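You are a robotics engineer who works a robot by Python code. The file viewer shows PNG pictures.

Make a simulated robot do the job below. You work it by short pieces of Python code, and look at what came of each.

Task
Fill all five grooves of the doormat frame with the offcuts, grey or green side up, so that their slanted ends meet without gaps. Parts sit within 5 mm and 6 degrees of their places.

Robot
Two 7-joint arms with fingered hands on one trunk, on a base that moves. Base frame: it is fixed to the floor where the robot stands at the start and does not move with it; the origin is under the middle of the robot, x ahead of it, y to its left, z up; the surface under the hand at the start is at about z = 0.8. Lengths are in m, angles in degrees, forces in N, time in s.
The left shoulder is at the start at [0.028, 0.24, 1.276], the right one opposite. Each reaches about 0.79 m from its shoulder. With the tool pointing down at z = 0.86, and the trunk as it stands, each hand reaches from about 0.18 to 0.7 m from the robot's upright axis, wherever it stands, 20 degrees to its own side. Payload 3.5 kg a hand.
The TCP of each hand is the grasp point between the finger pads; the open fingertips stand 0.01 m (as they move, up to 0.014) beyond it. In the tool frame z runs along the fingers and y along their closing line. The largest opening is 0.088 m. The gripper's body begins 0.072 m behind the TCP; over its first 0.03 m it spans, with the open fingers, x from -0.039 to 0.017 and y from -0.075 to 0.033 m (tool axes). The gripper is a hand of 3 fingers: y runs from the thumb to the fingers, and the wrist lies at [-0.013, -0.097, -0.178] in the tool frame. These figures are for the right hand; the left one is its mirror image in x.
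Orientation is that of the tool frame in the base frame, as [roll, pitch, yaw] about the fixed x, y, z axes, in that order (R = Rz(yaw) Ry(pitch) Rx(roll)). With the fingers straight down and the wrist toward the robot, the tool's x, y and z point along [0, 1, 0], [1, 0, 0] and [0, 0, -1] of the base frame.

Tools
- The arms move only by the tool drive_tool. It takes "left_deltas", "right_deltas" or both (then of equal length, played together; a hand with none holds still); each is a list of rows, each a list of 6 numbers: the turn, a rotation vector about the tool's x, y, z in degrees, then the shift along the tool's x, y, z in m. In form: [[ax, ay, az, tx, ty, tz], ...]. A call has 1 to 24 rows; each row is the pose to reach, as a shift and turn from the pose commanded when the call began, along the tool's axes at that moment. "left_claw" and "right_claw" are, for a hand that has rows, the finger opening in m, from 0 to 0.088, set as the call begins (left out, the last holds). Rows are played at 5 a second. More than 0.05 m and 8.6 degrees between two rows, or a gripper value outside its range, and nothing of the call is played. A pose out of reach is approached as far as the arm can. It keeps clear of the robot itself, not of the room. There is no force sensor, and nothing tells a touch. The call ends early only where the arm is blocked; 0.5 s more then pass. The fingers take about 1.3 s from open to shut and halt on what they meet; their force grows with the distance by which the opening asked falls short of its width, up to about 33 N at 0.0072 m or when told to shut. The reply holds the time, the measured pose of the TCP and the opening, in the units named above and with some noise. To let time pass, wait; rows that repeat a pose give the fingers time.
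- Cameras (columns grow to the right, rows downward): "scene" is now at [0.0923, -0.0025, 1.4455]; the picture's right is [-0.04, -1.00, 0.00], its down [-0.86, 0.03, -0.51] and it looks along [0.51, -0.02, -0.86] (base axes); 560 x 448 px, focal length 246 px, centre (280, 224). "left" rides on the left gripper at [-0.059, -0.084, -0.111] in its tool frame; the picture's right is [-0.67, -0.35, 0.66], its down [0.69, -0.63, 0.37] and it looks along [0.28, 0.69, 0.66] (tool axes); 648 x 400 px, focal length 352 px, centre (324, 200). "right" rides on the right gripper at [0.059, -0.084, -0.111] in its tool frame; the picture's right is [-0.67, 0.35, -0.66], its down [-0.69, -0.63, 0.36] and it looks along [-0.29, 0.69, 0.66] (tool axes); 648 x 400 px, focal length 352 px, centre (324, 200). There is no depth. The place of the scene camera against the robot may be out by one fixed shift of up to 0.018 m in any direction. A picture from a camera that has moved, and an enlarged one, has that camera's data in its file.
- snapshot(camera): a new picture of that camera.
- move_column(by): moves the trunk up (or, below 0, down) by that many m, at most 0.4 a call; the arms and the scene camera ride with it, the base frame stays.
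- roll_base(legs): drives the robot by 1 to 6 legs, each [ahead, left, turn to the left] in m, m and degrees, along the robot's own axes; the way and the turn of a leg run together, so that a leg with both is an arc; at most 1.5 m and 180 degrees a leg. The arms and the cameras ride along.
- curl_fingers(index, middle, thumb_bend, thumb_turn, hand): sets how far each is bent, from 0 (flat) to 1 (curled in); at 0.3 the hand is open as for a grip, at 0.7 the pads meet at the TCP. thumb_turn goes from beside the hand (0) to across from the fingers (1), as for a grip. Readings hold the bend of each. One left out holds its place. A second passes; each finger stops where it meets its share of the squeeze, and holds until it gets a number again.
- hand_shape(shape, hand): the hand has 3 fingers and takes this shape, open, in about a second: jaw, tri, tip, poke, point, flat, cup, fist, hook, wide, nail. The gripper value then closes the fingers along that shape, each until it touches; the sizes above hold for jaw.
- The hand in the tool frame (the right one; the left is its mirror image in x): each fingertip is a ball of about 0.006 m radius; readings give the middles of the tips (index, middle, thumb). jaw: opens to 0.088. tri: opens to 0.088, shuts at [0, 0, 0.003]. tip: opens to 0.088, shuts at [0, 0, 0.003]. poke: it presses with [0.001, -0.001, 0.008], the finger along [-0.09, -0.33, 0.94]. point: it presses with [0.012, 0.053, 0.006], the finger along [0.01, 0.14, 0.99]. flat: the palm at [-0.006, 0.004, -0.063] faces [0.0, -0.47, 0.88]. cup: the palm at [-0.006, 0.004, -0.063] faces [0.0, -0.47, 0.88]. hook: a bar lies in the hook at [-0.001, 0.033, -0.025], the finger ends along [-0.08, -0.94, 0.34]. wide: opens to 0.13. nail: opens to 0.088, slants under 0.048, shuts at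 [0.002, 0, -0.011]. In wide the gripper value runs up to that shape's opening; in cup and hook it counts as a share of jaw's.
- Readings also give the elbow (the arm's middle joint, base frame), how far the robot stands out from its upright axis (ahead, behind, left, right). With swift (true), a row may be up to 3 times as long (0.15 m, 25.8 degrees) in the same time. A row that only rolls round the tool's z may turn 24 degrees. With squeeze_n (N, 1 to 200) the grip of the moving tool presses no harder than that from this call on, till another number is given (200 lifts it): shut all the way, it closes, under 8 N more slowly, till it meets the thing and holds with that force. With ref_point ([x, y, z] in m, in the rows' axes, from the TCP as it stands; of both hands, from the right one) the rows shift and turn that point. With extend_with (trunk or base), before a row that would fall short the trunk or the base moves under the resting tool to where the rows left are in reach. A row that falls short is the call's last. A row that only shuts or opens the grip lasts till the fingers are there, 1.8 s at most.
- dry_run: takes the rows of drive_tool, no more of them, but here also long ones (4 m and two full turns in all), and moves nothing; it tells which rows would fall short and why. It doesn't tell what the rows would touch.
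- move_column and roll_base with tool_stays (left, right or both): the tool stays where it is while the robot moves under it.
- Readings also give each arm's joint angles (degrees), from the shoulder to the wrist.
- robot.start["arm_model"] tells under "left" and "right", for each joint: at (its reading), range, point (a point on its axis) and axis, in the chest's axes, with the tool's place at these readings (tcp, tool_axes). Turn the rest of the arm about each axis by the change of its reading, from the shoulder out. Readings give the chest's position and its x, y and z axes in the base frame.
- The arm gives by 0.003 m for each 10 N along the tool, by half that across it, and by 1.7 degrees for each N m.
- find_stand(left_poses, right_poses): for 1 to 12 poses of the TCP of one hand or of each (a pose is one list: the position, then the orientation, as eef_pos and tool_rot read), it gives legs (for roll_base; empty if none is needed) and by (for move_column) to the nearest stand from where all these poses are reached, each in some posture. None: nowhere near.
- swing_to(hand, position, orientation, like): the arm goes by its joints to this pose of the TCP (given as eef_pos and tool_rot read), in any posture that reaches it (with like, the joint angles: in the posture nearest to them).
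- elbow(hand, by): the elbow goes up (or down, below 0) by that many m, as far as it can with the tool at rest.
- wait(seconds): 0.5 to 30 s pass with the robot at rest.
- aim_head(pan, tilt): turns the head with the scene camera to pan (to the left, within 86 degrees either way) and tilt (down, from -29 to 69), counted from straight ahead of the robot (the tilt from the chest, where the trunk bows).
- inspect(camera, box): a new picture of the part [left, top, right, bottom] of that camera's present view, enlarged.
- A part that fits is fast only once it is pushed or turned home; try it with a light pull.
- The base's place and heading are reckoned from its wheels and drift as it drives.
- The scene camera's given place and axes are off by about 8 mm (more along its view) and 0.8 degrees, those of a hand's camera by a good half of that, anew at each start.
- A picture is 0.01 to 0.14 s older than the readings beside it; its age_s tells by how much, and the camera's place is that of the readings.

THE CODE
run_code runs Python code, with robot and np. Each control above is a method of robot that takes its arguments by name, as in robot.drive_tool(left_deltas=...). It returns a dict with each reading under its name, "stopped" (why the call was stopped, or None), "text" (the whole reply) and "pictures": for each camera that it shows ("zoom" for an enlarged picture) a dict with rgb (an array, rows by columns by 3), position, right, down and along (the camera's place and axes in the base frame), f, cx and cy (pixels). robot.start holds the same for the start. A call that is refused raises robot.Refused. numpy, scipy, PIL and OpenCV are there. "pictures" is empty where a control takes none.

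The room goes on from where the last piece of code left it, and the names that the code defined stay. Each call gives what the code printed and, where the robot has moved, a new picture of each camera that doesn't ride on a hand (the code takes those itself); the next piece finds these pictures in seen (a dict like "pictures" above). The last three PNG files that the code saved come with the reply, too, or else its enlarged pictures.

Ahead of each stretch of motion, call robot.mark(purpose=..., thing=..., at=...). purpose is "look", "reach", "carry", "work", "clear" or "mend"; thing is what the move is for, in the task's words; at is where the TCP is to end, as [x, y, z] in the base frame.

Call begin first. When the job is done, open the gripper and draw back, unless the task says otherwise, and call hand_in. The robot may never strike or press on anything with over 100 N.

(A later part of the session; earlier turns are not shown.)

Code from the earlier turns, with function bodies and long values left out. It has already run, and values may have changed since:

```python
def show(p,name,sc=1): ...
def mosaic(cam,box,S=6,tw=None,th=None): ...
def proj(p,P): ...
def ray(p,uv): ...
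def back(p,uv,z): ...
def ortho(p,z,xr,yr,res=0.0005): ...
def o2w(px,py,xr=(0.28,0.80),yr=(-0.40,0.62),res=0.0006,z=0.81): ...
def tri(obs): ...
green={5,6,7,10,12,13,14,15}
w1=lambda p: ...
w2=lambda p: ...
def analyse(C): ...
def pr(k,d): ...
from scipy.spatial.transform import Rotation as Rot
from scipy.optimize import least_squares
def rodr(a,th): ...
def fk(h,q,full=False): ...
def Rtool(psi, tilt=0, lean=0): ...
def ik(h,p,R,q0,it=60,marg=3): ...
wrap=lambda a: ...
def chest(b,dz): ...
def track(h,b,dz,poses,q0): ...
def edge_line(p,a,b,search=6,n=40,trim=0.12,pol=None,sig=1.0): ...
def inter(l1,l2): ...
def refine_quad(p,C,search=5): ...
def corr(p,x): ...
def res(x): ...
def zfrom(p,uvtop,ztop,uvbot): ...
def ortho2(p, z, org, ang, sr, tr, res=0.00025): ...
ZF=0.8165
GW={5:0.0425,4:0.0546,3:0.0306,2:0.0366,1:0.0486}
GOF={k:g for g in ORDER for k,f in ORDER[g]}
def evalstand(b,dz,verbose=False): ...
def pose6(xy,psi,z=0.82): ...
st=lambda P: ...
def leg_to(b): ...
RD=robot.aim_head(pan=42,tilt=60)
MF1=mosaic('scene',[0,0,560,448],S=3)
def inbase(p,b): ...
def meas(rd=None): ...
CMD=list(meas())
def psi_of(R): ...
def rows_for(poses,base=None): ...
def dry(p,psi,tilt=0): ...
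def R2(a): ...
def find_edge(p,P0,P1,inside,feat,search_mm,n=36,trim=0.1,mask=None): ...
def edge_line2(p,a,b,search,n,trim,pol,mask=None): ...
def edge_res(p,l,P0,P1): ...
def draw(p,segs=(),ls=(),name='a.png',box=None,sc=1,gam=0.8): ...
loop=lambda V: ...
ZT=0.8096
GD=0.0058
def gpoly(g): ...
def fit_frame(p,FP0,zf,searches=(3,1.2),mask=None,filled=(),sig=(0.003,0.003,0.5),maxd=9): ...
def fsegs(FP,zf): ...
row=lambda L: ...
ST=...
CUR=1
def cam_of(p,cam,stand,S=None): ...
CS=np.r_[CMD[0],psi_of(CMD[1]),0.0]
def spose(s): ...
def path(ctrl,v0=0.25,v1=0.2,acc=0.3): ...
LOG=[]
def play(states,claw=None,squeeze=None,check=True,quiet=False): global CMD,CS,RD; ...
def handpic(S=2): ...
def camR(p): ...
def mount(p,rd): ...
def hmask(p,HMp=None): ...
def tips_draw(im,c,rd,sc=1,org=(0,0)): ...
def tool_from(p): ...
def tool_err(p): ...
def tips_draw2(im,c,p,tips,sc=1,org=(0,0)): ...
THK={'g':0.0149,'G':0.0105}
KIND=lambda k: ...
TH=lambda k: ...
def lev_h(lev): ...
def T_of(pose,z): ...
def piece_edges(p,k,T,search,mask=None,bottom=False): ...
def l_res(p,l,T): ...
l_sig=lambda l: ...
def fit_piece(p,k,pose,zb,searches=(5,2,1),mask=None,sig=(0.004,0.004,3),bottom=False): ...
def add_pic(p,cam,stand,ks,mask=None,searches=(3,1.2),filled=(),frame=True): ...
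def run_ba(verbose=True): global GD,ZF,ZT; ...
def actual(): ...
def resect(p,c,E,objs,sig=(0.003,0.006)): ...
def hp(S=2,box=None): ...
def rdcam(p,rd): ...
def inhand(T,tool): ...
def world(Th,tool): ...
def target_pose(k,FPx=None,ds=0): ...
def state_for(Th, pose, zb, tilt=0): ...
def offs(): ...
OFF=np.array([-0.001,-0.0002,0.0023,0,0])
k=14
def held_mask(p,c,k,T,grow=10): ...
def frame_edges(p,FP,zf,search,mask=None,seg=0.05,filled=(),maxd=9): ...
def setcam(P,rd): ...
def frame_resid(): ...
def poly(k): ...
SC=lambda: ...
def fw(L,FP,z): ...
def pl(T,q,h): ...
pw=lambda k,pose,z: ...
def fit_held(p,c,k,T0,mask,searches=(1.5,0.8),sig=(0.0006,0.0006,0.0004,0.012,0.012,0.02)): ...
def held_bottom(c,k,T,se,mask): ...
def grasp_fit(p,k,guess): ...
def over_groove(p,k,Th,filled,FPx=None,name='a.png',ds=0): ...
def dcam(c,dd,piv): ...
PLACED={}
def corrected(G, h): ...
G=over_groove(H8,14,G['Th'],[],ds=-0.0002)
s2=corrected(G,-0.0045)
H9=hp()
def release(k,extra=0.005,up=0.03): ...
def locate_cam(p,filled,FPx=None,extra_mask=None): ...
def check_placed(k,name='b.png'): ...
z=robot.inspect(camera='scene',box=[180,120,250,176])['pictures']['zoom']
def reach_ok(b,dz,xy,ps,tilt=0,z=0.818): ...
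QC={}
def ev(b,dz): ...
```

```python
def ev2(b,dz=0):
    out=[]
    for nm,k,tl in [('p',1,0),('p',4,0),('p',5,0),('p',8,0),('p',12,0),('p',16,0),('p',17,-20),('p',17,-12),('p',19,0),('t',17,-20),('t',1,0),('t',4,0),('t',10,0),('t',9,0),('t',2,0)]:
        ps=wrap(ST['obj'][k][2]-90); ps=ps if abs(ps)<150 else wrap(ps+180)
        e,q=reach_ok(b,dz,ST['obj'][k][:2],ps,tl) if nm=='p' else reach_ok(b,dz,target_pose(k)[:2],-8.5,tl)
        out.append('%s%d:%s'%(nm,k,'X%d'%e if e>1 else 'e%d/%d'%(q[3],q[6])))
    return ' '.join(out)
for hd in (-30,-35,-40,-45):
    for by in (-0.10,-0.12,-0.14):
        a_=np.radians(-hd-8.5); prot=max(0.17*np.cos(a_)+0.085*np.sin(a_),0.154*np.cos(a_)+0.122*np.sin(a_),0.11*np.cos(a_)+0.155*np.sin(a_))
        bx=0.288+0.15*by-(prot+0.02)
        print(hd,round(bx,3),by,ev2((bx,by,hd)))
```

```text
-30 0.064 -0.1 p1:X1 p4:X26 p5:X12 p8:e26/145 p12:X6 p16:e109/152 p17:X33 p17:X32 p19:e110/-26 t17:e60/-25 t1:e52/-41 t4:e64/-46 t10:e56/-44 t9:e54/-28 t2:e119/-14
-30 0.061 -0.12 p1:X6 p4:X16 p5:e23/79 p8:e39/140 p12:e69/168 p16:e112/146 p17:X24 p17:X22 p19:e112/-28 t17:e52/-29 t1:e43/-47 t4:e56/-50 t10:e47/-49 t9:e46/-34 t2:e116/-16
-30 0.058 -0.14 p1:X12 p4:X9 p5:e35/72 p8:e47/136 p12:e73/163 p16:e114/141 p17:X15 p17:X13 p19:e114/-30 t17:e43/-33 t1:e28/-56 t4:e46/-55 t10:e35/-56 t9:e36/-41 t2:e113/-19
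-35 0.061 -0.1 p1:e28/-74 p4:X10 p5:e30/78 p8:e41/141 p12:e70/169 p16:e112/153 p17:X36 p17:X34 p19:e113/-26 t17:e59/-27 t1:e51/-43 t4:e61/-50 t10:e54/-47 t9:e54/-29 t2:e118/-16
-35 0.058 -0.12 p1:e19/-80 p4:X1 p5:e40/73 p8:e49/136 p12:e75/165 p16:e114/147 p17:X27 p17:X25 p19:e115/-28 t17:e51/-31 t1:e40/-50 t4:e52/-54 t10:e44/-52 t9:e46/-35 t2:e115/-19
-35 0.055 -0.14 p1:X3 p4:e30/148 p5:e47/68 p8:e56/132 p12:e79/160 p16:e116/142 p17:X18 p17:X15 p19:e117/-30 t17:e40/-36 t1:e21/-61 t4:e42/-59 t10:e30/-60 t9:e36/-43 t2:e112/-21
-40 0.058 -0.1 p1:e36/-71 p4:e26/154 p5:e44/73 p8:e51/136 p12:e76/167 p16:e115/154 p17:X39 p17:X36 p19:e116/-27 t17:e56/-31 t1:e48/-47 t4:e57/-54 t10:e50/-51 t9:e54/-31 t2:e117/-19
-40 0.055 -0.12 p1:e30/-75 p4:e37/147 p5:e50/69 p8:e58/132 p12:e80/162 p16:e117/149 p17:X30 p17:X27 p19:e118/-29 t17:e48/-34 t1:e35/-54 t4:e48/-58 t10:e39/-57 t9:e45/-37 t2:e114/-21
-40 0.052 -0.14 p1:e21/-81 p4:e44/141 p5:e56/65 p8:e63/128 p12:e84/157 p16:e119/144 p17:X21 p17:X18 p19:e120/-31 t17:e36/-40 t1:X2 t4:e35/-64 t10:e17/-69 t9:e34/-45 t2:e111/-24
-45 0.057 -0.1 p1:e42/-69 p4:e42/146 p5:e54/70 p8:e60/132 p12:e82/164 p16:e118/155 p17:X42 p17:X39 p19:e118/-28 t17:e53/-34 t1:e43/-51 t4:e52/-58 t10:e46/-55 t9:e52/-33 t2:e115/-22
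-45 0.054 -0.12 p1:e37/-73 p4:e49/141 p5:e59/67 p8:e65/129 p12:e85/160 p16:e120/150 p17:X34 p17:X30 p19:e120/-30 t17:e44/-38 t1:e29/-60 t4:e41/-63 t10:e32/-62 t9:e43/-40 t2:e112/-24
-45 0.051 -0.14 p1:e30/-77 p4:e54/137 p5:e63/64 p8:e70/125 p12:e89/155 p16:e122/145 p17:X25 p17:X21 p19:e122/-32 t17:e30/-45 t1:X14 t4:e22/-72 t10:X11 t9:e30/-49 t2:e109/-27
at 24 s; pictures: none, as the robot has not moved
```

```python
TRAY={k:ST['obj'][k].copy() for k in range(1,21) if k!=14}; TRAY[15]=np.r_[0.3877,0.0405,-11.3]
def scene_tray(name=None,box=[235,140,505,395]):
    M=mosaic('scene',box); c=cam_of(M,0,CUR); out={}; L=[]
    for k in TRAY:
        x,ls,rms=fit_piece(c,k,TRAY[k],ZT,(4,2,1))
        if len({l['i'] for l in ls})>=3 and rms<0.45: out[k]=x; L+=ls
    print('scene moved:',{k:np.round((x-TRAY[k])*[1e3,1e3,1],1).tolist() for k,x in out.items() if abs((x-TRAY[k])*[1e3,1e3,1]).max()>0.9},'unseen',[k for k in TRAY if k not in out])
    if name: draw(c,sum([loop(pw(k,out.get(k,TRAY[k]),ZT+TH(k))) for k in TRAY],[]),L,name,sc=0.7)
    return out
o=scene_tray(); TRAY[15]=o[15]
from matplotlib.path import Path as MPath
def gaps(k,dx=0):
    ps=TRAY[k]; w=GW[GOF[k]]; res=[]
    for sgn,xs in ((1,np.arange(-0.009,0.0091,0.003)),(-1,np.arange(-0.013,0.0171,0.003))):   # thumb side, finger side
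        best=(60,None)
        for j in TRAY:
            if j==k: continue
            Pj=MPath(pw(j,TRAY[j],0)[:,:2])
            for d in range(0,40):
                if Pj.contains_points(np.c_[xs+dx,np.full(len(xs),sgn*(w/2+d/1000))]@R2(ps[2]).T+ps[:2]).any():
                    if d<best[0]: best=(d,j)
                    break
        res.append(best)
    return res
for k in TRAY: print(k,KIND(k),gaps(k),end=' | ')
GZ={'G':0.0100,'g':0.0145}
NAME=lambda k:('green' if k in green else 'grey')+' offcut'
def pick_state(k,pose,tilt=0,dx=0,dy=0,rev=False):
    psi=wrap(pose[2]-90+(180 if rev else 0)); R=Rtool(psi)
    return np.r_[pose[:2]+dx*R[:2,0]+dy*R[:2,1],ZT+GZ[KIND(k)],psi,tilt]
def travel(tgt,claw=None,zh=0.895,via=None,**kw):
    mid=[] if via is None else [np.array(via,float)]
    play(path([CS,np.r_[CS[:2],max(zh,CS[2]),CS[3:]]]+mid+[np.r_[tgt[:2],zh,tgt[3:]],tgt],**kw),claw=claw)
def look_tray(k,name='a.png'):
    p=hp(); c=cam_of(p,1,CUR); hm=hmask(p); E=[]; piv=p['tool'][0]
    x,lk,rms=fit_piece(c,k,TRAY[k],ZT,(4,2,1),hm,bottom=True)
    d=np.r_[TRAY[k][:2]-x[:2],0,0,0,0]; cc=dcam(c,d,piv)
    for se in (1.5,0.8):
        E=[]
        for j in TRAY:
            if j!=k and np.linalg.norm(TRAY[j][:2]-piv[:2])<0.2: E+=[dict(l,obj=j) for l in piece_edges(cc,j,T_of(TRAY[j],ZT),se,hm)]
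        xk=TRAY[k] if se==1.5 else xk
        lk=piece_edges(cc,k,T_of(xk,ZT),se,hm,bottom=True)
        def f(v):
            c3=dcam(c,v[:6],piv); r=[l_res(c3,l,T_of(TRAY[l['obj']],ZT))/np.hypot(l_sig(l)*1.5,.5/l['ppm']) for l in E]+[l_res(c3,l,T_of(v[6:],ZT))/(0.6*l_sig(l)) for l in lk]
            return np.r_[np.concatenate(r),v[:6]/[.002,.002,.0007,.002,.002,.004],(v[6:]-TRAY[k])/[.0007,.0007,.7]]
        s=least_squares(f,np.r_[d,xk],loss='cauchy',f_scale=2,x_scale=[1e-3]*8+[1]); d=s.x[:6]; xk=s.x[6:]; cc=dcam(c,d,piv)
    off=np.r_[piv+d[:3]-CMD[0],wrap(psi_of(p['tool'][1])+np.degrees(d[5])-CS[3]),0]
    print(' cam corr',np.round(d[:3]*1e3,1),np.round(np.degrees(d[3:]),2),'off',np.round(off*[1e3,1e3,1e3,1,1],1),'piece moved',np.round((xk-TRAY[k])*[1e3,1e3,1],1),[(l['i'],l['lev']) for l in lk],len(E))
    if name: draw(cc,loop(pw(k,xk,ZT+TH(k))),lk+E,name,gam=0.7,sc=0.75)
    return xk,off,d
OFF=np.array([-0.0005,0.0002,0.002,0,0])
def approach(k,extra=0.006,tilt=0,dx=0,rev=False,via=None):
    s=pick_state(k,TRAY[k],tilt,dx,0,rev); robot.mark(purpose='reach',thing=NAME(k),at=[float(v) for v in s[:3]])
    travel(s+[0,0,0.028,0,0]-OFF,claw=GW[GOF[k]]+extra,via=via,v0=0.3,v1=0.12,acc=0.3)
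    return look_tray(k)
k=20; LK=approach(k)
```

```text
scene moved: {15: [-2.0, -2.3, -0.4]} unseen []
Traceback (most recent call last):
  File "code43", line 11, in <module>
    from matplotlib.path import Path as MPath
ModuleNotFoundError: No module named 'matplotlib'
at 24 s; pictures: 335_zoom.png, 336_zoom.png, 337_zoom.png
```

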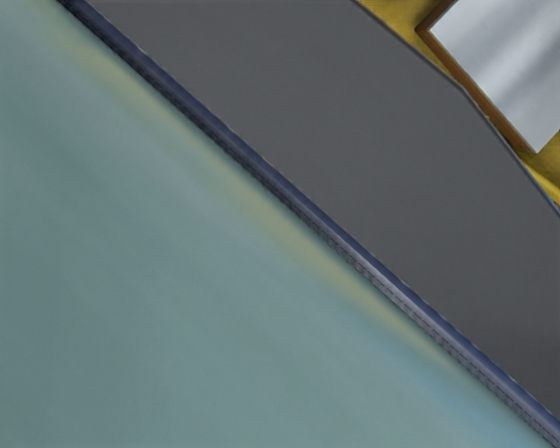

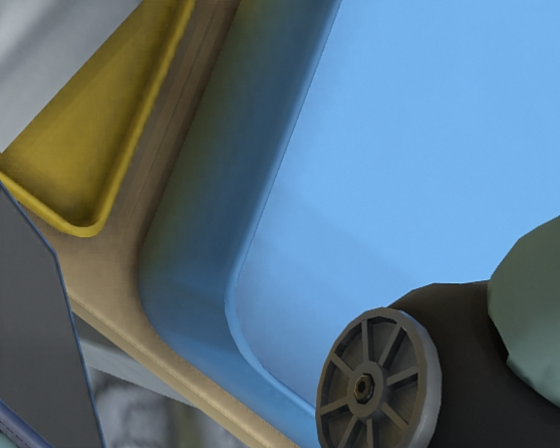

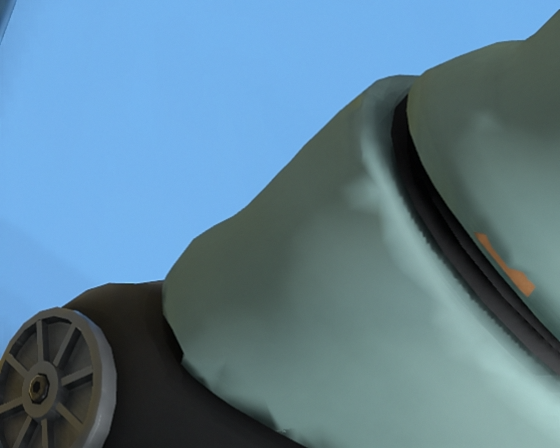

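```python
def inside(V,Q):
    e=np.roll(V,-1,0)-V; d=Q[:,None]-V; return ((e[:,0]*d[...,1]-e[:,1]*d[...,0])>=0).all(1)
def gaps(k,dx=0):
    ps=TRAY[k]; w=GW[GOF[k]]; res=[]
    for sgn,xs in ((1,np.arange(-0.009,0.0091,0.003)),(-1,np.arange(-0.013,0.0171,0.003))):   # thumb side, finger side
        best=(40,None)
        for j in TRAY:
            if j==k: continue
            V=pw(j,TRAY[j],0)[:,:2]
            for d in range(0,best[0]):
                if inside(V,np.c_[xs+dx,np.full(len(xs),sgn*(w/2+d/1000))]@R2(ps[2]).T+ps[:2]).any(): best=(d,j); break
        res.append(best)
    return res
for k in TRAY: print(k,KIND(k),gaps(k),end=' | ')
GZ={'G':0.0100,'g':0.0145}
NAME=lambda k:('green' if k in green else 'grey')+' offcut'
def pick_state(k,pose,tilt=0,dx=0,dy=0,rev=False):
    psi=wrap(pose[2]-90+(180 if rev else 0)); R=Rtool(psi)
    return np.r_[pose[:2]+dx*R[:2,0]+dy*R[:2,1],ZT+GZ[KIND(k)],psi,tilt]
def travel(tgt,claw=None,zh=0.895,via=None,**kw):
    mid=[] if via is None else [np.array(via,float)]
    play(path([CS,np.r_[CS[:2],max(zh,CS[2]+0.005),CS[3:]]]+mid+[np.r_[tgt[:2],zh,tgt[3:]],tgt],**kw),claw=claw)
def look_tray(k,name='a.png'):
    p=hp(); c=cam_of(p,1,CUR); hm=hmask(p); E=[]; piv=p['tool'][0]
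    x,lk,rms=fit_piece(c,k,TRAY[k],ZT,(4,2,1),hm,bottom=True)
    d=np.r_[TRAY[k][:2]-x[:2],0,0,0,0]; cc=dcam(c,d,piv)
    for se in (1.5,0.8):
        E=[]
        for j in TRAY:
            if j!=k and np.linalg.norm(TRAY[j][:2]-piv[:2])<0.2: E+=[dict(l,obj=j) for l in piece_edges(cc,j,T_of(TRAY[j],ZT),se,hm)]
        xk=TRAY[k] if se==1.5 else xk
        lk=piece_edges(cc,k,T_of(xk,ZT),se,hm,bottom=True)
        def f(v):
            c3=dcam(c,v[:6],piv); r=[l_res(c3,l,T_of(TRAY[l['obj']],ZT))/np.hypot(l_sig(l)*1.5,.5/l['ppm']) for l in E]+[l_res(c3,l,T_of(v[6:],ZT))/(0.6*l_sig(l)) for l in lk]
            return np.r_[np.concatenate(r),v[:6]/[.002,.002,.0007,.002,.002,.004],(v[6:]-TRAY[k])/[.0007,.0007,.7]]
        s=least_squares(f,np.r_[d,xk],loss='cauchy',f_scale=2,x_scale=[1e-3]*8+[1]); d=s.x[:6]; xk=s.x[6:]; cc=dcam(c,d,piv)
    off=np.r_[piv+d[:3]-CMD[0],wrap(psi_of(p['tool'][1])+np.degrees(d[5])-CS[3]),0]
    print(' cam corr',np.round(d[:3]*1e3,1),np.round(np.degrees(d[3:]),2),'off',np.round(off*[1e3,1e3,1e3,1,1],1),'piece moved',np.round((xk-TRAY[k])*[1e3,1e3,1],1),[(l['i'],l['lev']) for l in lk],len(E))
    if name: draw(cc,loop(pw(k,xk,ZT+TH(k))),lk+E,name,gam=0.7,sc=0.75)
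    return xk,off,d
OFF=np.array([-0.0005,0.0002,0.002,0,0])
def approach(k,extra=0.006,tilt=0,dx=0,rev=False,via=None):
    s=pick_state(k,TRAY[k],tilt,dx,0,rev); robot.mark(purpose='reach',thing=NAME(k),at=[float(v) for v in s[:3]])
    travel(s+[0,0,0.028,0,0]-OFF,claw=GW[GOF[k]]+extra,via=via,v0=0.3,v1=0.12,acc=0.3)
    return look_tray(k)
k=20; LK=approach(k,extra=0.005,via=[0.47,0.0,0.90,-85,0])
```

```text
1 g [(40, None), (31, 2)] | 2 g [(31, 7), (31, 1)] | 3 g [(40, None), (24, 7)] | 4 g [(40, None), (40, None)] | 5 G [(40, None), (35, 8)] | 6 G [(12, 10), (28, 2)] | 7 G [(25, 6), (40, None)] | 8 g [(40, None), (40, None)] | 9 g [(40, None), (15, 10)] | 10 G [(31, 11), (15, 9)] | 11 g [(40, None), (40, None)] | 12 G [(40, None), (40, None)] | 13 G [(40, None), (40, None)] | 15 G [(40, None), (14, 16)] | 16 g [(29, 17), (14, 15)] | 17 g [(31, 18), (33, 16)] | 18 g [(33, 17), (14, 19)] | 19 g [(17, 18), (22, 20)] | 20 g [(20, 19), (40, None)] | t 29.5 at [0.298, -0.2725, 0.8499] err mm [-2.3  0.8  2.1] deg [ 0.04  0.09 -0.28] open 0.0515 q [30.1, 1.1, -61.0, 87.7, 67.0, -78.4, -11.4] elb [0.312, 0.0925, 1.0143] chest z 1.2752
 cam corr [-0.3 -1.2 -1.1] [ 0.03 -0.06  0.06] off [-2.6 -0.4  1.  -0.2  0. ] piece moved [-0.   0.2 -0.1] [(0, 'g'), (2, 'gl'), (2, 'b'), (3, 'gl')] 2
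at 30 s; pictures: scene, a.png
```

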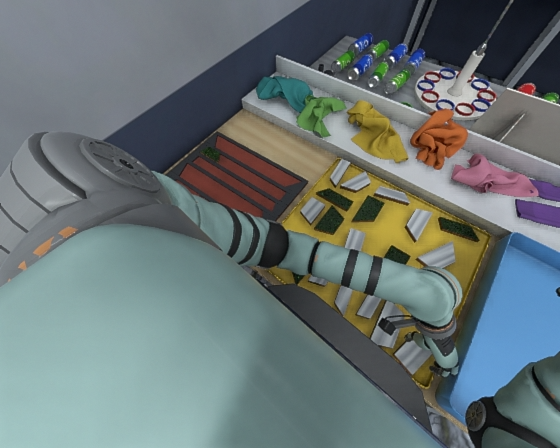

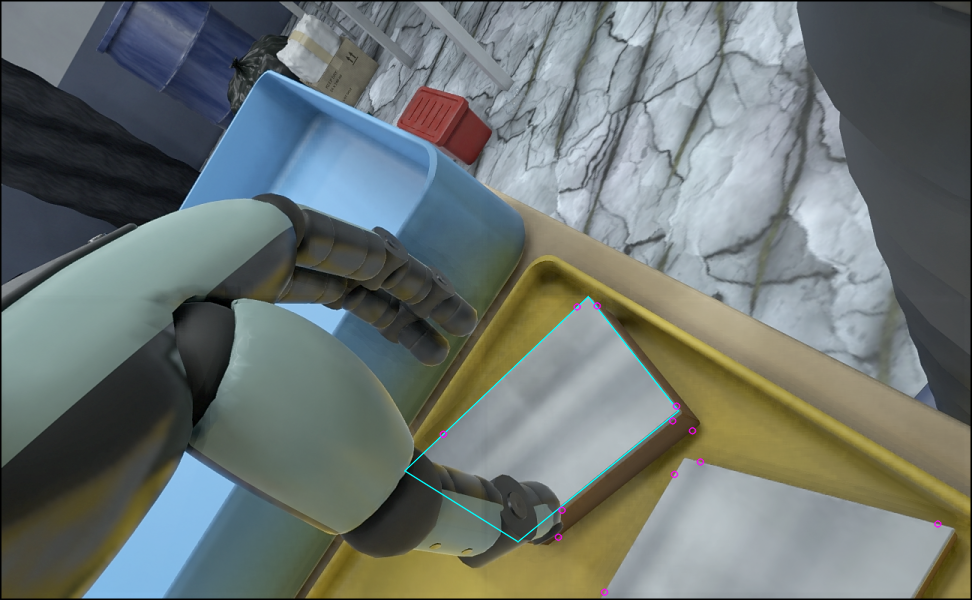

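```python
FPc=ST['obj'][0]; sloc=lambda P:np.round((np.atleast_2d(P)[:,:2]-FPc[:2])@R2(FPc[2]),4)
c=cam_of(MF1,0,1); print('bin foot',sloc(back(c,np.array([(1400,945),(1315,1160.)]),ZT-0.002)))
for z in (0.86,0.87,0.88): print('rim',z,sloc(back(c,np.array([(1440,955),(1355,1190.)]),z)))
p=hp(); ch=cam_of(p,1,1)
for z in (0.85,0.86,0.87,0.88): print('rim from hand',z,sloc(back(ch,np.array([(432,190),(300,400.)])/0.75,z)))
print('tcp',sloc(CS))
z=robot.inspect(camera='scene',box=[400,310,493,384])['pictures']['zoom']; draw(z,sc=2,gam=0.7)
```

```text
bin foot [[-0.5277 -0.1834]
 [-0.5249 -0.0011]]
rim 0.86 [[-0.5278 -0.1655]
 [-0.5261  0.012 ]]
rim 0.87 [[-0.5228 -0.1603]
 [-0.5211  0.0142]]
rim 0.88 [[-0.5178 -0.155 ]
 [-0.5161  0.0164]]
rim from hand 0.85 [[-0.5424  0.0181]
 [-0.5422 -0.0846]]
rim from hand 0.86 [[-0.5255  0.0171]
 [-0.5254 -0.0764]]
rim from hand 0.87 [[-0.5087  0.016 ]
 [-0.5086 -0.0682]]
rim from hand 0.88 [[-0.4919  0.015 ]
 [-0.4918 -0.06  ]]
tcp [[-0.4551 -0.0305]]
at 30 s; pictures: a.png
```

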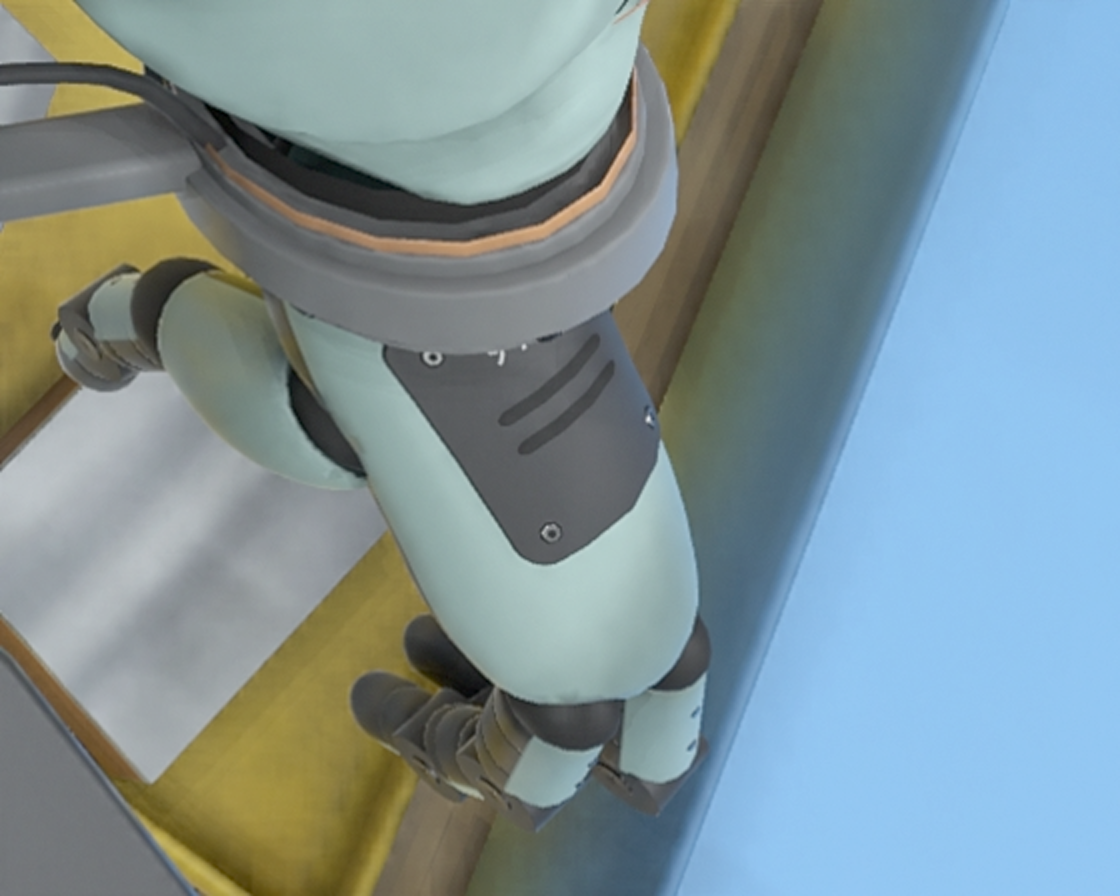

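```python
def grip(k,LK,tilt=0,dx=0,dy=0,rev=False,dz=0,name='a.png'):
    xk,off,d=LK; s=pick_state(k,xk,tilt,dx,dy,rev)-off+[0,0,dz,0,0]
    play([s+[0,0,0.020,0,0],s+[0,0,0.010,0,0],s+[0,0,0.003,0,0],s],quiet=True)
    play([s],claw=0.0,squeeze=10)
    p=hp(); pp,R=p['tool']; c=cam_of(p,1,CUR)
    # hand height: commanded plus the offset seen from above, blended with the reading
    zc=0.5*(CMD[0][2]+off[2]-pp[2])+0.5*d[2]
    x0=np.r_[pp[:2]-dx*Rtool(s[3])[:2,0],psi_of(R)+90-(180 if rev else 0)]
    x,ls,rms=fit_piece(c,k,x0,ZT-zc,(4,2,1),hmask(p),bottom=True)
    T,dd,ls,info=fit_held(p,c,k,T_of(x,ZT-zc),hmask(p),searches=(1,),sig=(0.002,0.002,0.0004,0.006,0.006,0.02))
    Th=inhand(T,p['tool']); print(' zc %.1f in hand mm'%(zc*1e3),np.round(Th[0]*1e3,1),'yaw',round(wrap(x[2]-psi_of(R)-90),2),np.round(dd[:3]*1e3,2),info,RD['left_fingertips'])
    if name: draw(c,loop(pl(T,poly(k),TH(k)))+loop(pl(T,poly(k),0)),ls,name,gam=0.7,sc=0.75)
    assert abs(RD['left_opening']-(GW[GOF[k]]-0.0035))<0.003,'grip width'
    return Th
def locate_cam(p,piv,mask,FPx=None,d0=None,skip=None):
    FPx=ST['obj'][0]; c=cam_of(p,1,CUR); mk=mask.copy(); filled=[j for j in PLACED]; near=[]
    for j in filled:
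        Tj=T_of(PLACED[j],ZF-GD)
        if ((pl(Tj,poly(j),0)-c['position'])@c['along']).min()>0.02:
            mk=mk|held_mask(p,c,j,Tj,6)
            if j!=skip and np.linalg.norm(PLACED[j][:2]-piv[:2])<0.2: near.append(j)
    d=np.zeros(6) if d0 is None else d0.copy(); dp=d.copy(); cc=dcam(c,d,piv)
    for se in (3,1.5,0.8):
        E=frame_edges(cc,FPx,ZF,se,mk,filled=filled,maxd=0.35); NE=[]
        if se<3:
            for j in near: NE+=[dict(l,obj=j) for l in piece_edges(cc,j,T_of(PLACED[j],ZF-GD),se,mask) if l['lev']!='G' or l['i'] in(1,3)]
        def f(dd):
            c3=dcam(c,dd,piv); r=[edge_res(c3,l,*fw([l['q0'],l['q1']],FPx,ZF-(GD if l['lev']=='f' else 0)))/np.hypot(.08,.35/l['ppm']) for l in E]
            r+=[l_res(c3,l,T_of(PLACED[l['obj']],ZF-GD))/np.hypot(.4,.35/l['ppm']) for l in NE]
            return np.concatenate(r+[(dd-dp)/[.0015,.0015,.0007,.002,.002,.004]])
        s=least_squares(f,d,loss='cauchy',f_scale=2,x_scale=1e-3); d=s.x; cc=dcam(c,d,piv)
    sd=np.sqrt(np.diag(np.linalg.inv(s.jac.T@s.jac)))
    nb=[(l['obj'],l['i'],np.round(l_res(cc,l,T_of(PLACED[l['obj']],ZF-GD)).mean(),1).item()) for l in NE]
    print(' cam corr mm',np.round(d[:3]*1e3,1),np.round(np.degrees(d[3:]),2),'sd',np.round(sd[:3]*1e3,2),'edges',len(E),'ends',[(l['g'],l['i']) for l in E if l['i'] in(1,3)],'medr',round(np.median(abs(s.fun[:-6])),2),'nb',nb)
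    return cc,E+NE,d
DZF=-0.0009
def over_groove(p,k,Th,ds=0,name='b.png',sig=(0.0006,0.0006,0.0003,0.012,0.012,0.02),bottom=True):
    c=cam_of(p,1,CUR); T0=world(Th,p['tool']); hm=hmask(p)
    T,d,ls,info=fit_held(p,c,k,T0,hm,sig=sig); print(' slip mm',np.round(d[:3]*1e3,2),'deg',np.round(np.degrees(d[3:]),2),info)
    d0=np.r_[0.5*(CMD[0]+OFFF-p['tool'][0])[:2],DZF,0,0,0]
    cc,E,dd=locate_cam(p,T[0],hm|held_mask(p,c,k,T),d0=d0)
    Tw=(T[0]+dd[:3],Rot.from_rotvec(dd[3:]).as_matrix()@T[1]); FPx=ST['obj'][0]
    tp=target_pose(k,FPx,ds); ang=np.degrees(np.arctan2(Tw[1][1,0],Tw[1][0,0]))
    err=np.r_[Tw[0][:2]-tp[:2],Tw[0][2]-ZF,wrap(ang-tp[2])]; loc=err[:2]@R2(FPx[2])
    print(' piece-target: along %.2f across %.2f mm, underside above rib %.2f mm, yaw %.2f, tilt'%(loc[0]*1e3,loc[1]*1e3,err[2]*1e3,err[3]),np.round(np.degrees([Tw[1][2,0],Tw[1][2,1]]),2),'off',np.round((p['tool'][0]+dd[:3]-CMD[0])*1e3,1))
    if name: draw(cc,fsegs(FPx,ZF)+loop(pl(Tw,poly(k),TH(k)))+loop(pl(Tw,poly(k),0)),E+ls,name,gam=0.65)
    return dict(err=err,loc=loc,Th=inhand(T,p['tool']),dd=dd,E=E,cc=cc,Tw=Tw,p=p,ds=ds)
OFFF=np.array([0.0003,0.0006,0.0013])
def carry(k,Th,ds=0,h=None,tilt=0,via=None):
    if h is None: h=0.0085 if k in green else 0.013
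    hov=state_for(Th,target_pose(k,ds=ds),ZF+h,tilt); TRAY.pop(k,None)
    robot.mark(purpose='carry',thing=NAME(k),at=[float(v) for v in hov[:3]-[0,0,h+0.003]])
    travel(hov-np.r_[OFFF,0,0],zh=0.90,via=via,v0=0.1,v1=0.08,acc=0.25)
    return over_groove(hp(),k,Th,ds)
Th=grip(20,LK,dy=0.001)
G=carry(20,Th,ds=0.0,h=0.008,via=[0.47,0.0,0.905,-85,0])
```

```text
t 31.8 at [0.3, -0.2729, 0.8232] err mm [-1.8  0.5  2.4] deg [ 0.13  0.05 -0.45] open 0.0439 q [29.1, 0.4, -61.7, 82.7, 65.7, -73.7, -16.6] elb [0.306, 0.0933, 1.0136] chest z 1.2752
 zc -1.2 in hand mm [ 0.3 -0.9 14.5] yaw -0.15 [-0.07  0.1   0.15] [(0, 'g', [0.03, -0.01]), (2, 'gl', [-0.01, 0.02]), (3, 'gl', [0.0, -0.0])] [[-0.0045, 0.0268, 0.0028], [0.0101, 0.0284, 0.0032], [-0.0001, -0.0291, 0.0014]]
t 36.9 at [0.6482, 0.4749, 0.8393] err mm [1.  3.2 3. ] deg [-0.03 -0.2   0.06] open 0.0428 q [15.1, 54.6, -0.1, 41.2, 96.0, -51.0, -31.2] elb [0.3101, 0.3778, 1.1127] chest z 1.2753
 slip mm [ 0.37 -0.17 -0.5 ] deg [ 0.59 -0.56 -0.94] [(0, 'g', [-0.0, -0.03]), (2, 'gl', [0.0, 0.02]), (3, 'gl', [-0.0, -0.0]), (2, 'b', [-0.32, -0.38])]
 cam corr mm [-0.4 -1.2 -1.7] [0.   0.1  0.04] sd [0.11 0.22 0.15] edges 15 ends [(0, 1)] medr 0.41 nb [(14, 3, 0.1)]
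 piece-target: along 1.81 across -0.28 mm, underside above rib 7.55 mm, yaw -0.84, tilt [0.55 0.23] off [0.6 2.  1.4]
at 37 s; pictures: scene, a.png, b.png
```

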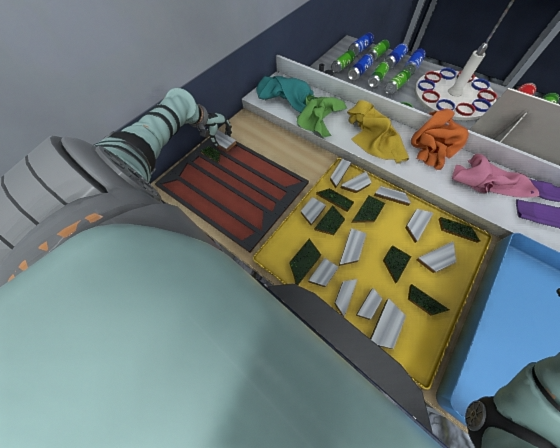

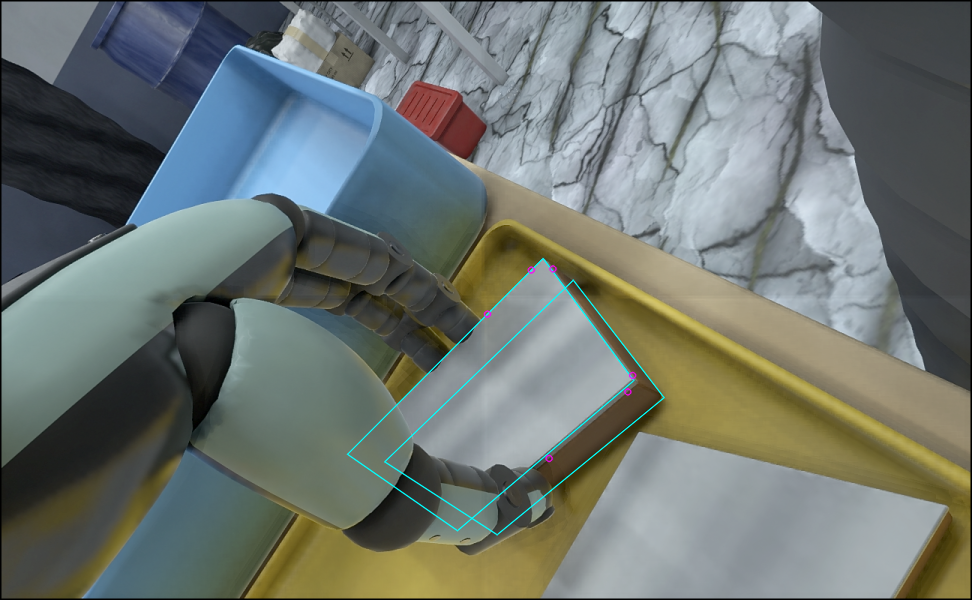

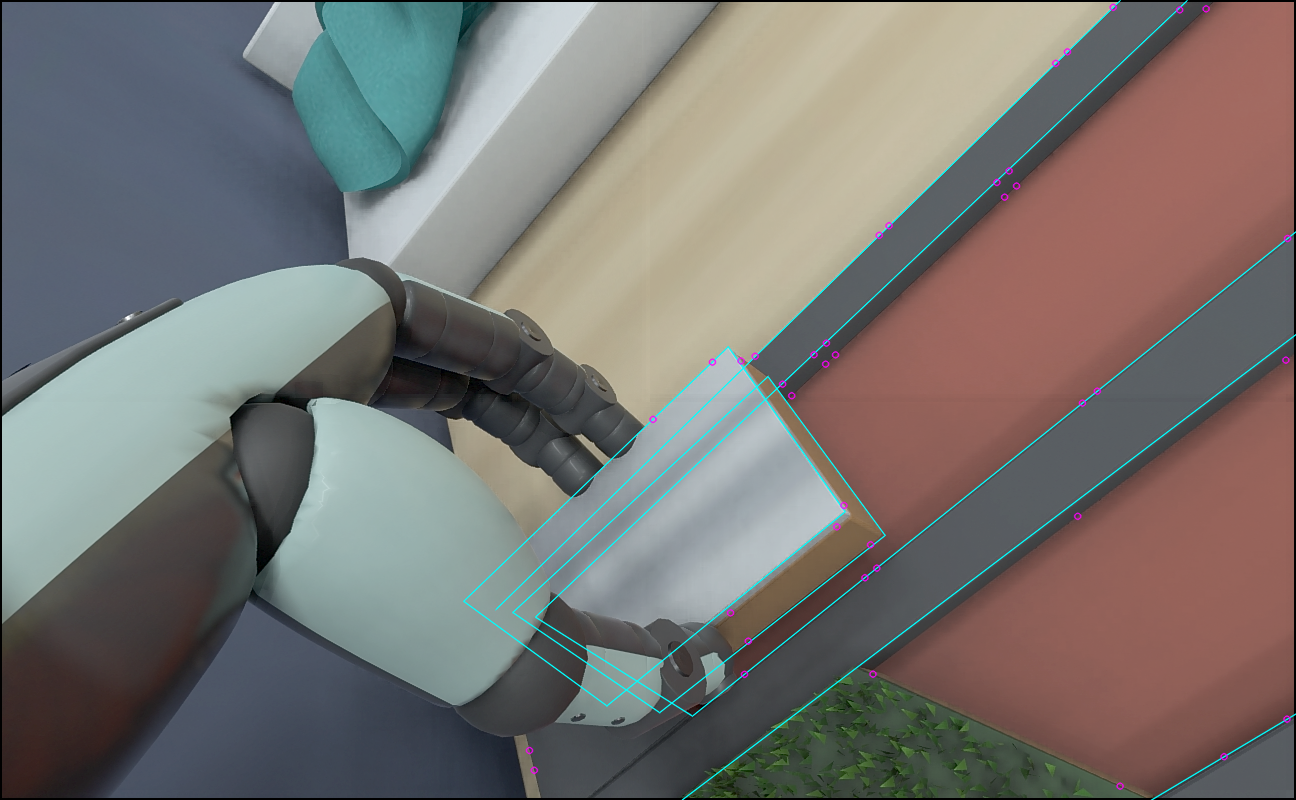

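```python
ZT+=0.0003; THK['g']-=0.0003; THK['G']-=0.0003; GZ={'G':0.0097,'g':0.0142}
Th=(Th[0]-[0,0,0.0003],Th[1])
G=over_groove(G['p'],20,Th,name=None)
def lower(k,G,h=0.0013,name='b.png'):
    s=corrected(G,h); dz=CS[2]-s[2]
    play([s+[0,0,dz*0.75,0,0],s+[0,0,dz*0.25,0,0],s] if dz>0.008 else [s+[0,0,dz*0.45,0,0],s],quiet=True)
    return over_groove(hp(),k,G['Th'],G['ds'],name)
G=lower(20,G)
```

```text
slip mm [ 0.35 -0.1  -0.43] deg [ 0.65 -0.56 -0.93] [(0, 'g', [-0.0, -0.03]), (2, 'gl', [-0.0, 0.02]), (3, 'gl', [-0.0, -0.0]), (2, 'b', [-0.21, -0.25])]
 cam corr mm [-0.4 -1.2 -1.7] [0.   0.1  0.04] sd [0.11 0.22 0.15] edges 15 ends [(0, 1)] medr 0.4 nb [(14, 3, 0.1)]
 piece-target: along 1.78 across -0.20 mm, underside above rib 7.93 mm, yaw -0.83, tilt [0.55 0.28] off [0.6 2.  1.4]
 slip mm [ 0.04 -0.15 -0.14] deg [-0.24  0.02  1.53] [(0, 'g', [0.01, -0.03]), (2, 'gl', [0.01, 0.02]), (3, 'gl', [0.0, -0.0]), (2, 'b', [-0.14, -0.2])]
 cam corr mm [ 1.3 -0.4 -0.5] [ 0.05  0.08 -0.02] sd [0.12 0.22 0.15] edges 15 ends [(0, 1)] medr 0.49 nb [(14, 3, 0.0)]
 piece-target: along -0.60 across -0.12 mm, underside above rib 1.21 mm, yaw 1.14, tilt [0.48 0.22] off [0.5 1.4 1.4]
at 38 s; pictures: scene, b.png
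```

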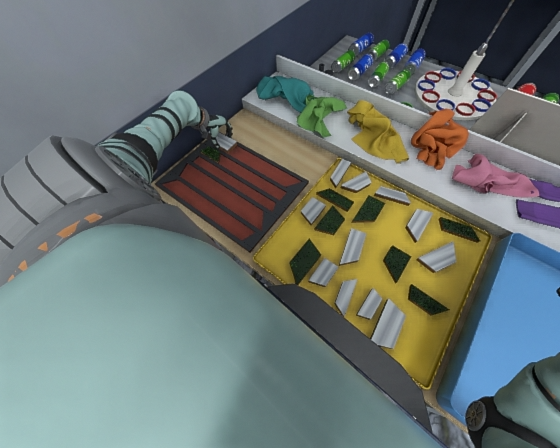

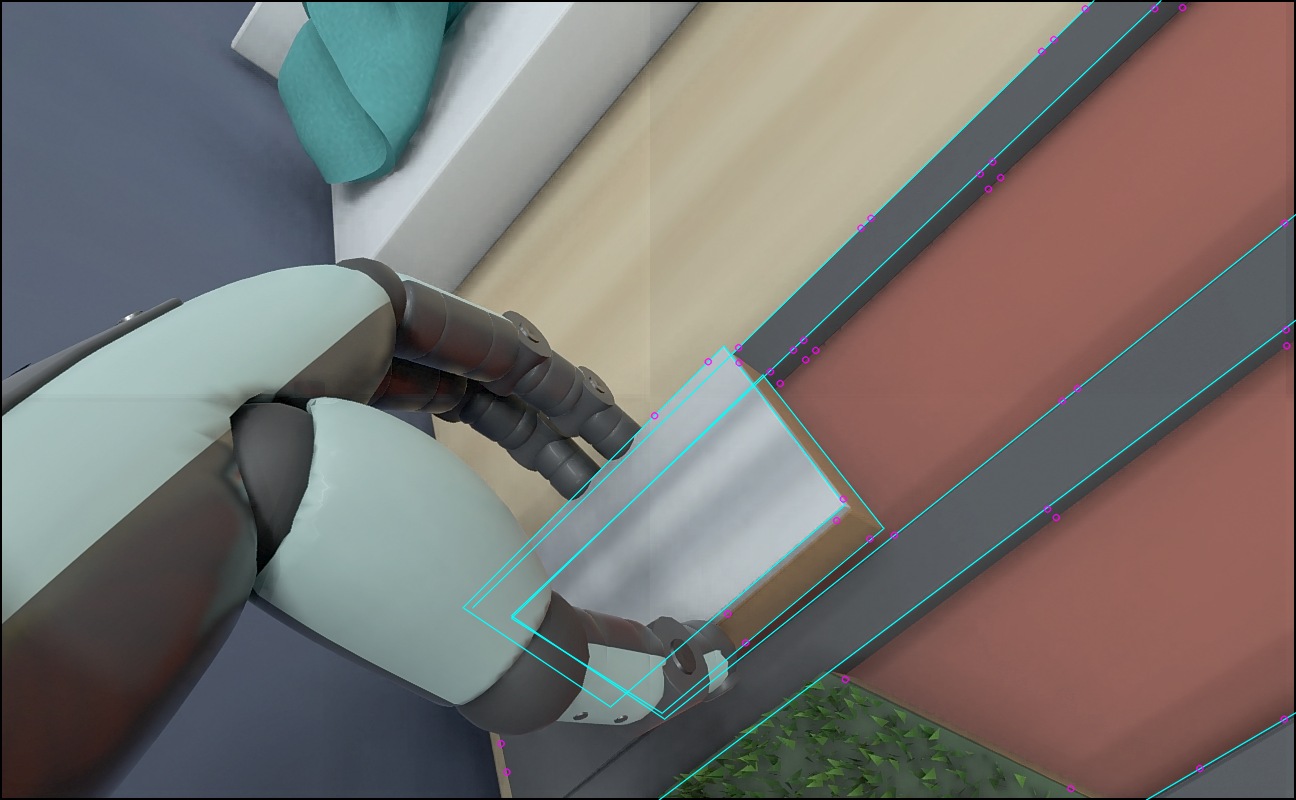

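```python
for cs,rd in LOG[5:]: print(rd['time_s'],rd['left_opening'],rd['left_fingertips'],rd['left_bend'])
print(RD['text'])
```

```text
16.3 0.0332 [[-0.0054, 0.0221, 0.0036], [0.0093, 0.0215, 0.0026], [-0.0005, -0.0225, 0.002]] [0.56, 0.55, 0.55, 1.0]
20.1 0.0324 [[-0.0054, 0.0221, 0.0036], [0.01, 0.022, 0.0033], [-0.0005, -0.0225, 0.002]] [0.56, 0.56, 0.55, 1.0]
21.3 0.0324 [[-0.0054, 0.0221, 0.0036], [0.01, 0.022, 0.0033], [-0.0005, -0.0225, 0.002]] [0.56, 0.56, 0.55, 1.0]
22.3 0.0324 [[-0.0047, 0.0212, 0.0034], [0.01, 0.022, 0.0033], [-0.0005, -0.0225, 0.002]] [0.56, 0.56, 0.55, 1.0]
24.4 0.042 [[-0.0051, 0.0266, 0.0036], [0.0109, 0.0272, 0.0045], [0.0005, -0.0282, 0.002]] [0.52, 0.5, 0.5, 1.0]
29.5 0.0515 [[-0.0051, 0.032, 0.0031], [0.0101, 0.0314, 0.0031], [-0.0013, -0.0327, 0.002]] [0.46, 0.46, 0.48, 0.99]
30.9 0.0515 [[-0.0051, 0.032, 0.0031], [0.0101, 0.0314, 0.0031], [-0.0013, -0.0327, 0.002]] [0.46, 0.46, 0.48, 0.99]
31.8 0.0439 [[-0.0045, 0.0268, 0.0028], [0.0101, 0.0284, 0.0032], [-0.0001, -0.0291, 0.0014]] [0.51, 0.5, 0.5, 1.0]
36.9 0.0428 [[-0.0058, 0.0265, 0.0028], [0.0093, 0.028, 0.0023], [-0.0001, -0.0291, 0.0014]] [0.51, 0.5, 0.51, 1.0]
37.8 0.0433 [[-0.0045, 0.0275, 0.003], [0.0103, 0.0281, 0.0031], [-0.0001, -0.0291, 0.0014]] [0.51, 0.5, 0.51, 1.0]
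time_s: 37.8
left_eef_pos: [0.6459, 0.4718, 0.8316]
left_tool_rot: [-180.0, 0.1, 82.1]
left_opening: 0.0433
left_shape: jaw
left_bend: [0.51, 0.5, 0.51, 1.0]
left_fingertips: [[-0.0045, 0.0275, 0.003], [0.0103, 0.0281, 0.0031], [-0.0001, -0.0291, 0.0014]]
left_joint angles: [15.4, 53.9, -0.4, 40.6, 95.4, -50.1, -31.4]
left_elbow: [0.3105, 0.3746, 1.1099]
right_eef_pos: [0.4636, -0.3454, 1.0777]
right_tool_rot: [-179.9, 0.1, 76.8]
right_opening: 0.0878
right_shape: jaw
right_bend: [0.3, 0.3, 0.3, 0.97]
right_fingertips: [[0.0057, 0.0484, 0.0015], [-0.0092, 0.0502, 0.0034], [-0.0003, -0.0502, 0.0012]]
right_joint angles: [27.2, 0.4, 0.3, 129.4, 66.9, -159.7, 75.8]
right_elbow: [0.2142, -0.3299, 1.0119]
left joints allow a turn about the tool's z of: [10.0, -10.0]
trunk travel left (down, up): [-0.35, 0.105]
robot x, y, heading: [0.0908, -0.0663, -13.3]
stands out: [0.491, 0.255, 0.712, 0.299]
chest position: [0.0734, -0.0597, 1.2753]
chest axes: [[0.9727, -0.2296, -0.0322], [0.2297, 0.9733, -0.0015], [0.0317, -0.0059, 0.9995]]
head pan, tilt: [42.0, 60.1]
at 38 s; pictures: none, as the robot has not moved
```

```python
def insert(k,G,h=None,name='b.png'):
    global held_bottom
    if h is None: h=-0.003 if k in green else -0.004
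    s=corrected(G,h); dz=CS[2]-s[2]; h0=G['err'][2]
    zs=[h0-0.0003,0.0003,(h+0.0003)/2,h] if h0<0.003 else [h0-0.002,(h0+0.001)/2,0.001,(h+0.001)/2,h]
    if h0<0.003: zs=[h0-0.0003,-0.001,h]
    play([s+[0,0,z-h,0,0] for z in zs],quiet=True)
    hb=held_bottom; held_bottom=lambda *a:[]
    try: G2=over_groove(hp(),k,G['Th'],G['ds'],name)
    finally: held_bottom=hb
    print(RD['left_fingertips']); return G2
G2=insert(20,G)
```

```text
slip mm [-0.07 -0.01  0.  ] deg [-0.08 -0.02  0.23] [(0, 'g', [0.01, -0.01]), (2, 'gl', [-0.01, 0.01]), (3, 'gl', [0.0, -0.0])]
 cam corr mm [ 0.4 -0.8 -0.6] [-0.06  0.05  0.06] sd [0.13 0.22 0.14] edges 15 ends [(0, 1)] medr 0.46 nb [(14, 3, 0.1)]
 piece-target: along -1.66 across 0.28 mm, underside above rib -3.38 mm, yaw 0.35, tilt [0.49 0.2 ] off [-0.  -0.2  2. ]
[[-0.0045, 0.0275, 0.003], [0.0103, 0.0281, 0.0031], [-0.0006, -0.0287, 0.0016]]
at 40 s; pictures: scene, b.png
```

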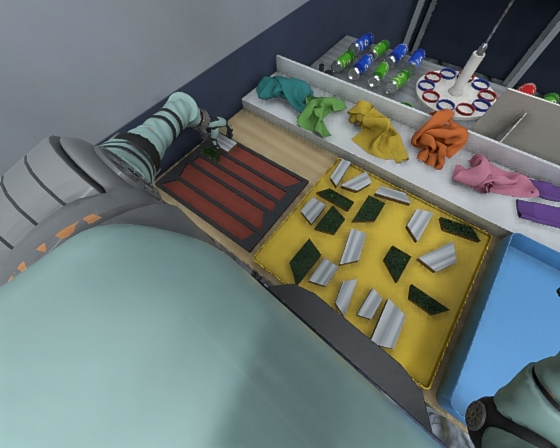

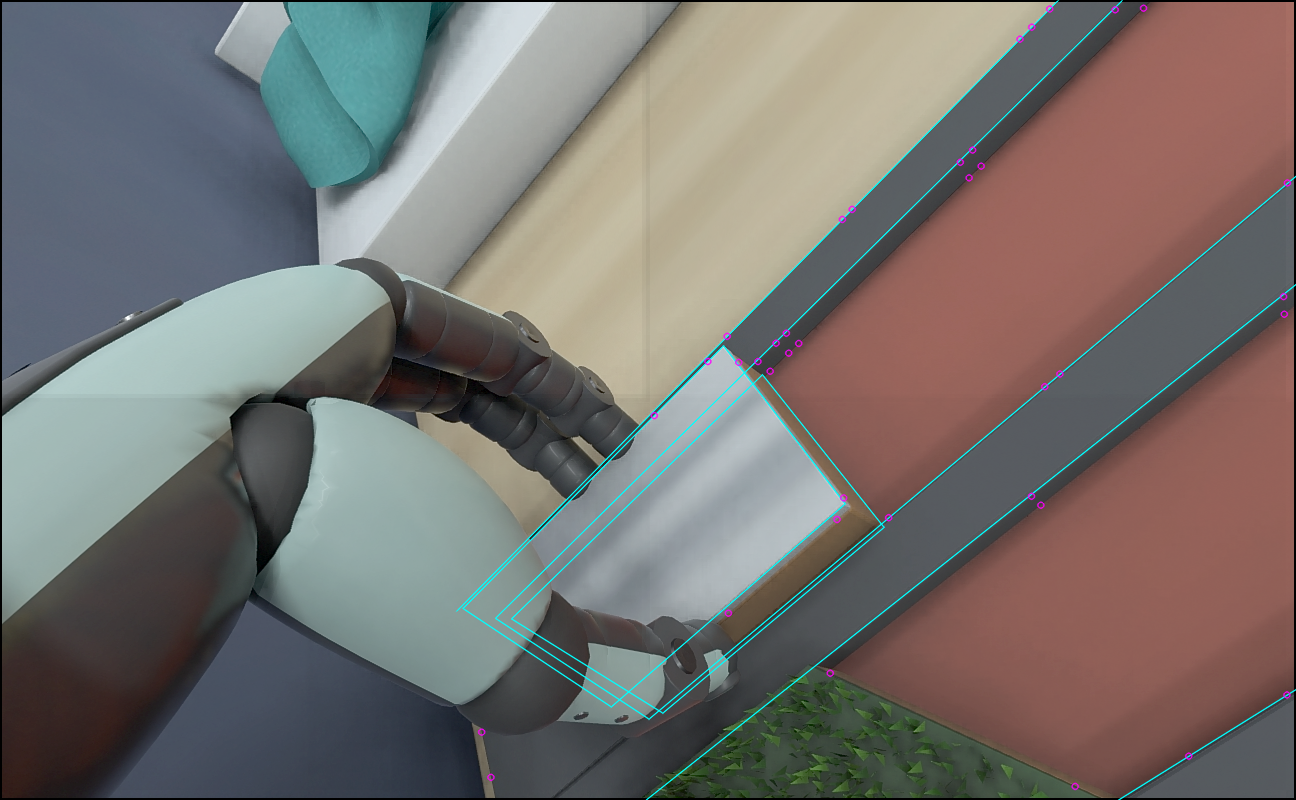

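```python
def slide(ds,dz=0):
    a=R2(ST['obj'][0][2])@[1,0]; play([CS+np.r_[a*ds,dz,0,0]],quiet=True)
def check_placed(k,name='b.png',guess=None):
    p=hp(); tp=target_pose(k); PLACED[k]=tp if guess is None else guess; hm=hmask(p)
    cc,E,d=locate_cam(p,p['tool'][0],hm,d0=np.r_[0.5*(CMD[0]+OFFF-p['tool'][0])[:2],DZF,0,0,0],skip=k)
    T0=T_of(PLACED[k],ZF-GD); mkT=lambda d:(T0[0]+T0[1]@d[:3],T0[1]@Rot.from_rotvec(d[3:]).as_matrix()); dd=np.zeros(6)
    for se in (2,1):
        ls=piece_edges(cc,k,mkT(dd),se,hm)
        def f(d): T=mkT(d); return np.concatenate([l_res(cc,l,T)/l_sig(l) for l in ls]+[d/[.002,.0007,.0004,.004,.004,.015]])
        dd=least_squares(f,dd,loss='soft_l1',x_scale=[1e-3]*3+[1e-2]*3).x
    T=mkT(dd); PLACED[k]=np.r_[T[0][:2],PLACED[k][2]+np.degrees(dd[5])]
    print(' PLACED',k,'along/across mm',np.round((PLACED[k]-tp)[:2]@R2(tp[2])*1e3,2),'dz',round(dd[2]*1e3,2),'yaw',round(PLACED[k][2]-tp[2],2),[(l['i'],l['lev'],np.round(l_res(cc,l,T),2).tolist()) for l in ls])
    draw(cc,loop(pl(T,poly(k),TH(k))),ls,name,gam=0.65,sc=0.8); return p
slide(0.0025); release(20,extra=0.003); _=check_placed(20)
```

```text
t 42.1 at [0.645, 0.474, 0.8572] err mm [-2.1  1.   2.8] deg [ 0.02  0.1  -0.13] open 0.051 q [12.5, 56.9, 0.0, 47.2, 95.6, -52.8, -25.9] elb [0.2993, 0.3909, 1.12] chest z 1.2753
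 cam corr mm [ 1.5 -1.   0.1] [-0.02  0.05  0.02] sd [0.14 0.23 0.16] edges 15 ends [(0, 1)] medr 0.39 nb [(14, 3, -0.0)]
 PLACED 20 along/across mm [-0.37 -0.08] dz 0.31 yaw -0.01 [(0, 'g', [0.08, 0.02]), (2, 'gl', [0.04, 0.06]), (3, 'gl', [-0.0, 0.0])]
at 42 s; pictures: scene, b.png
```

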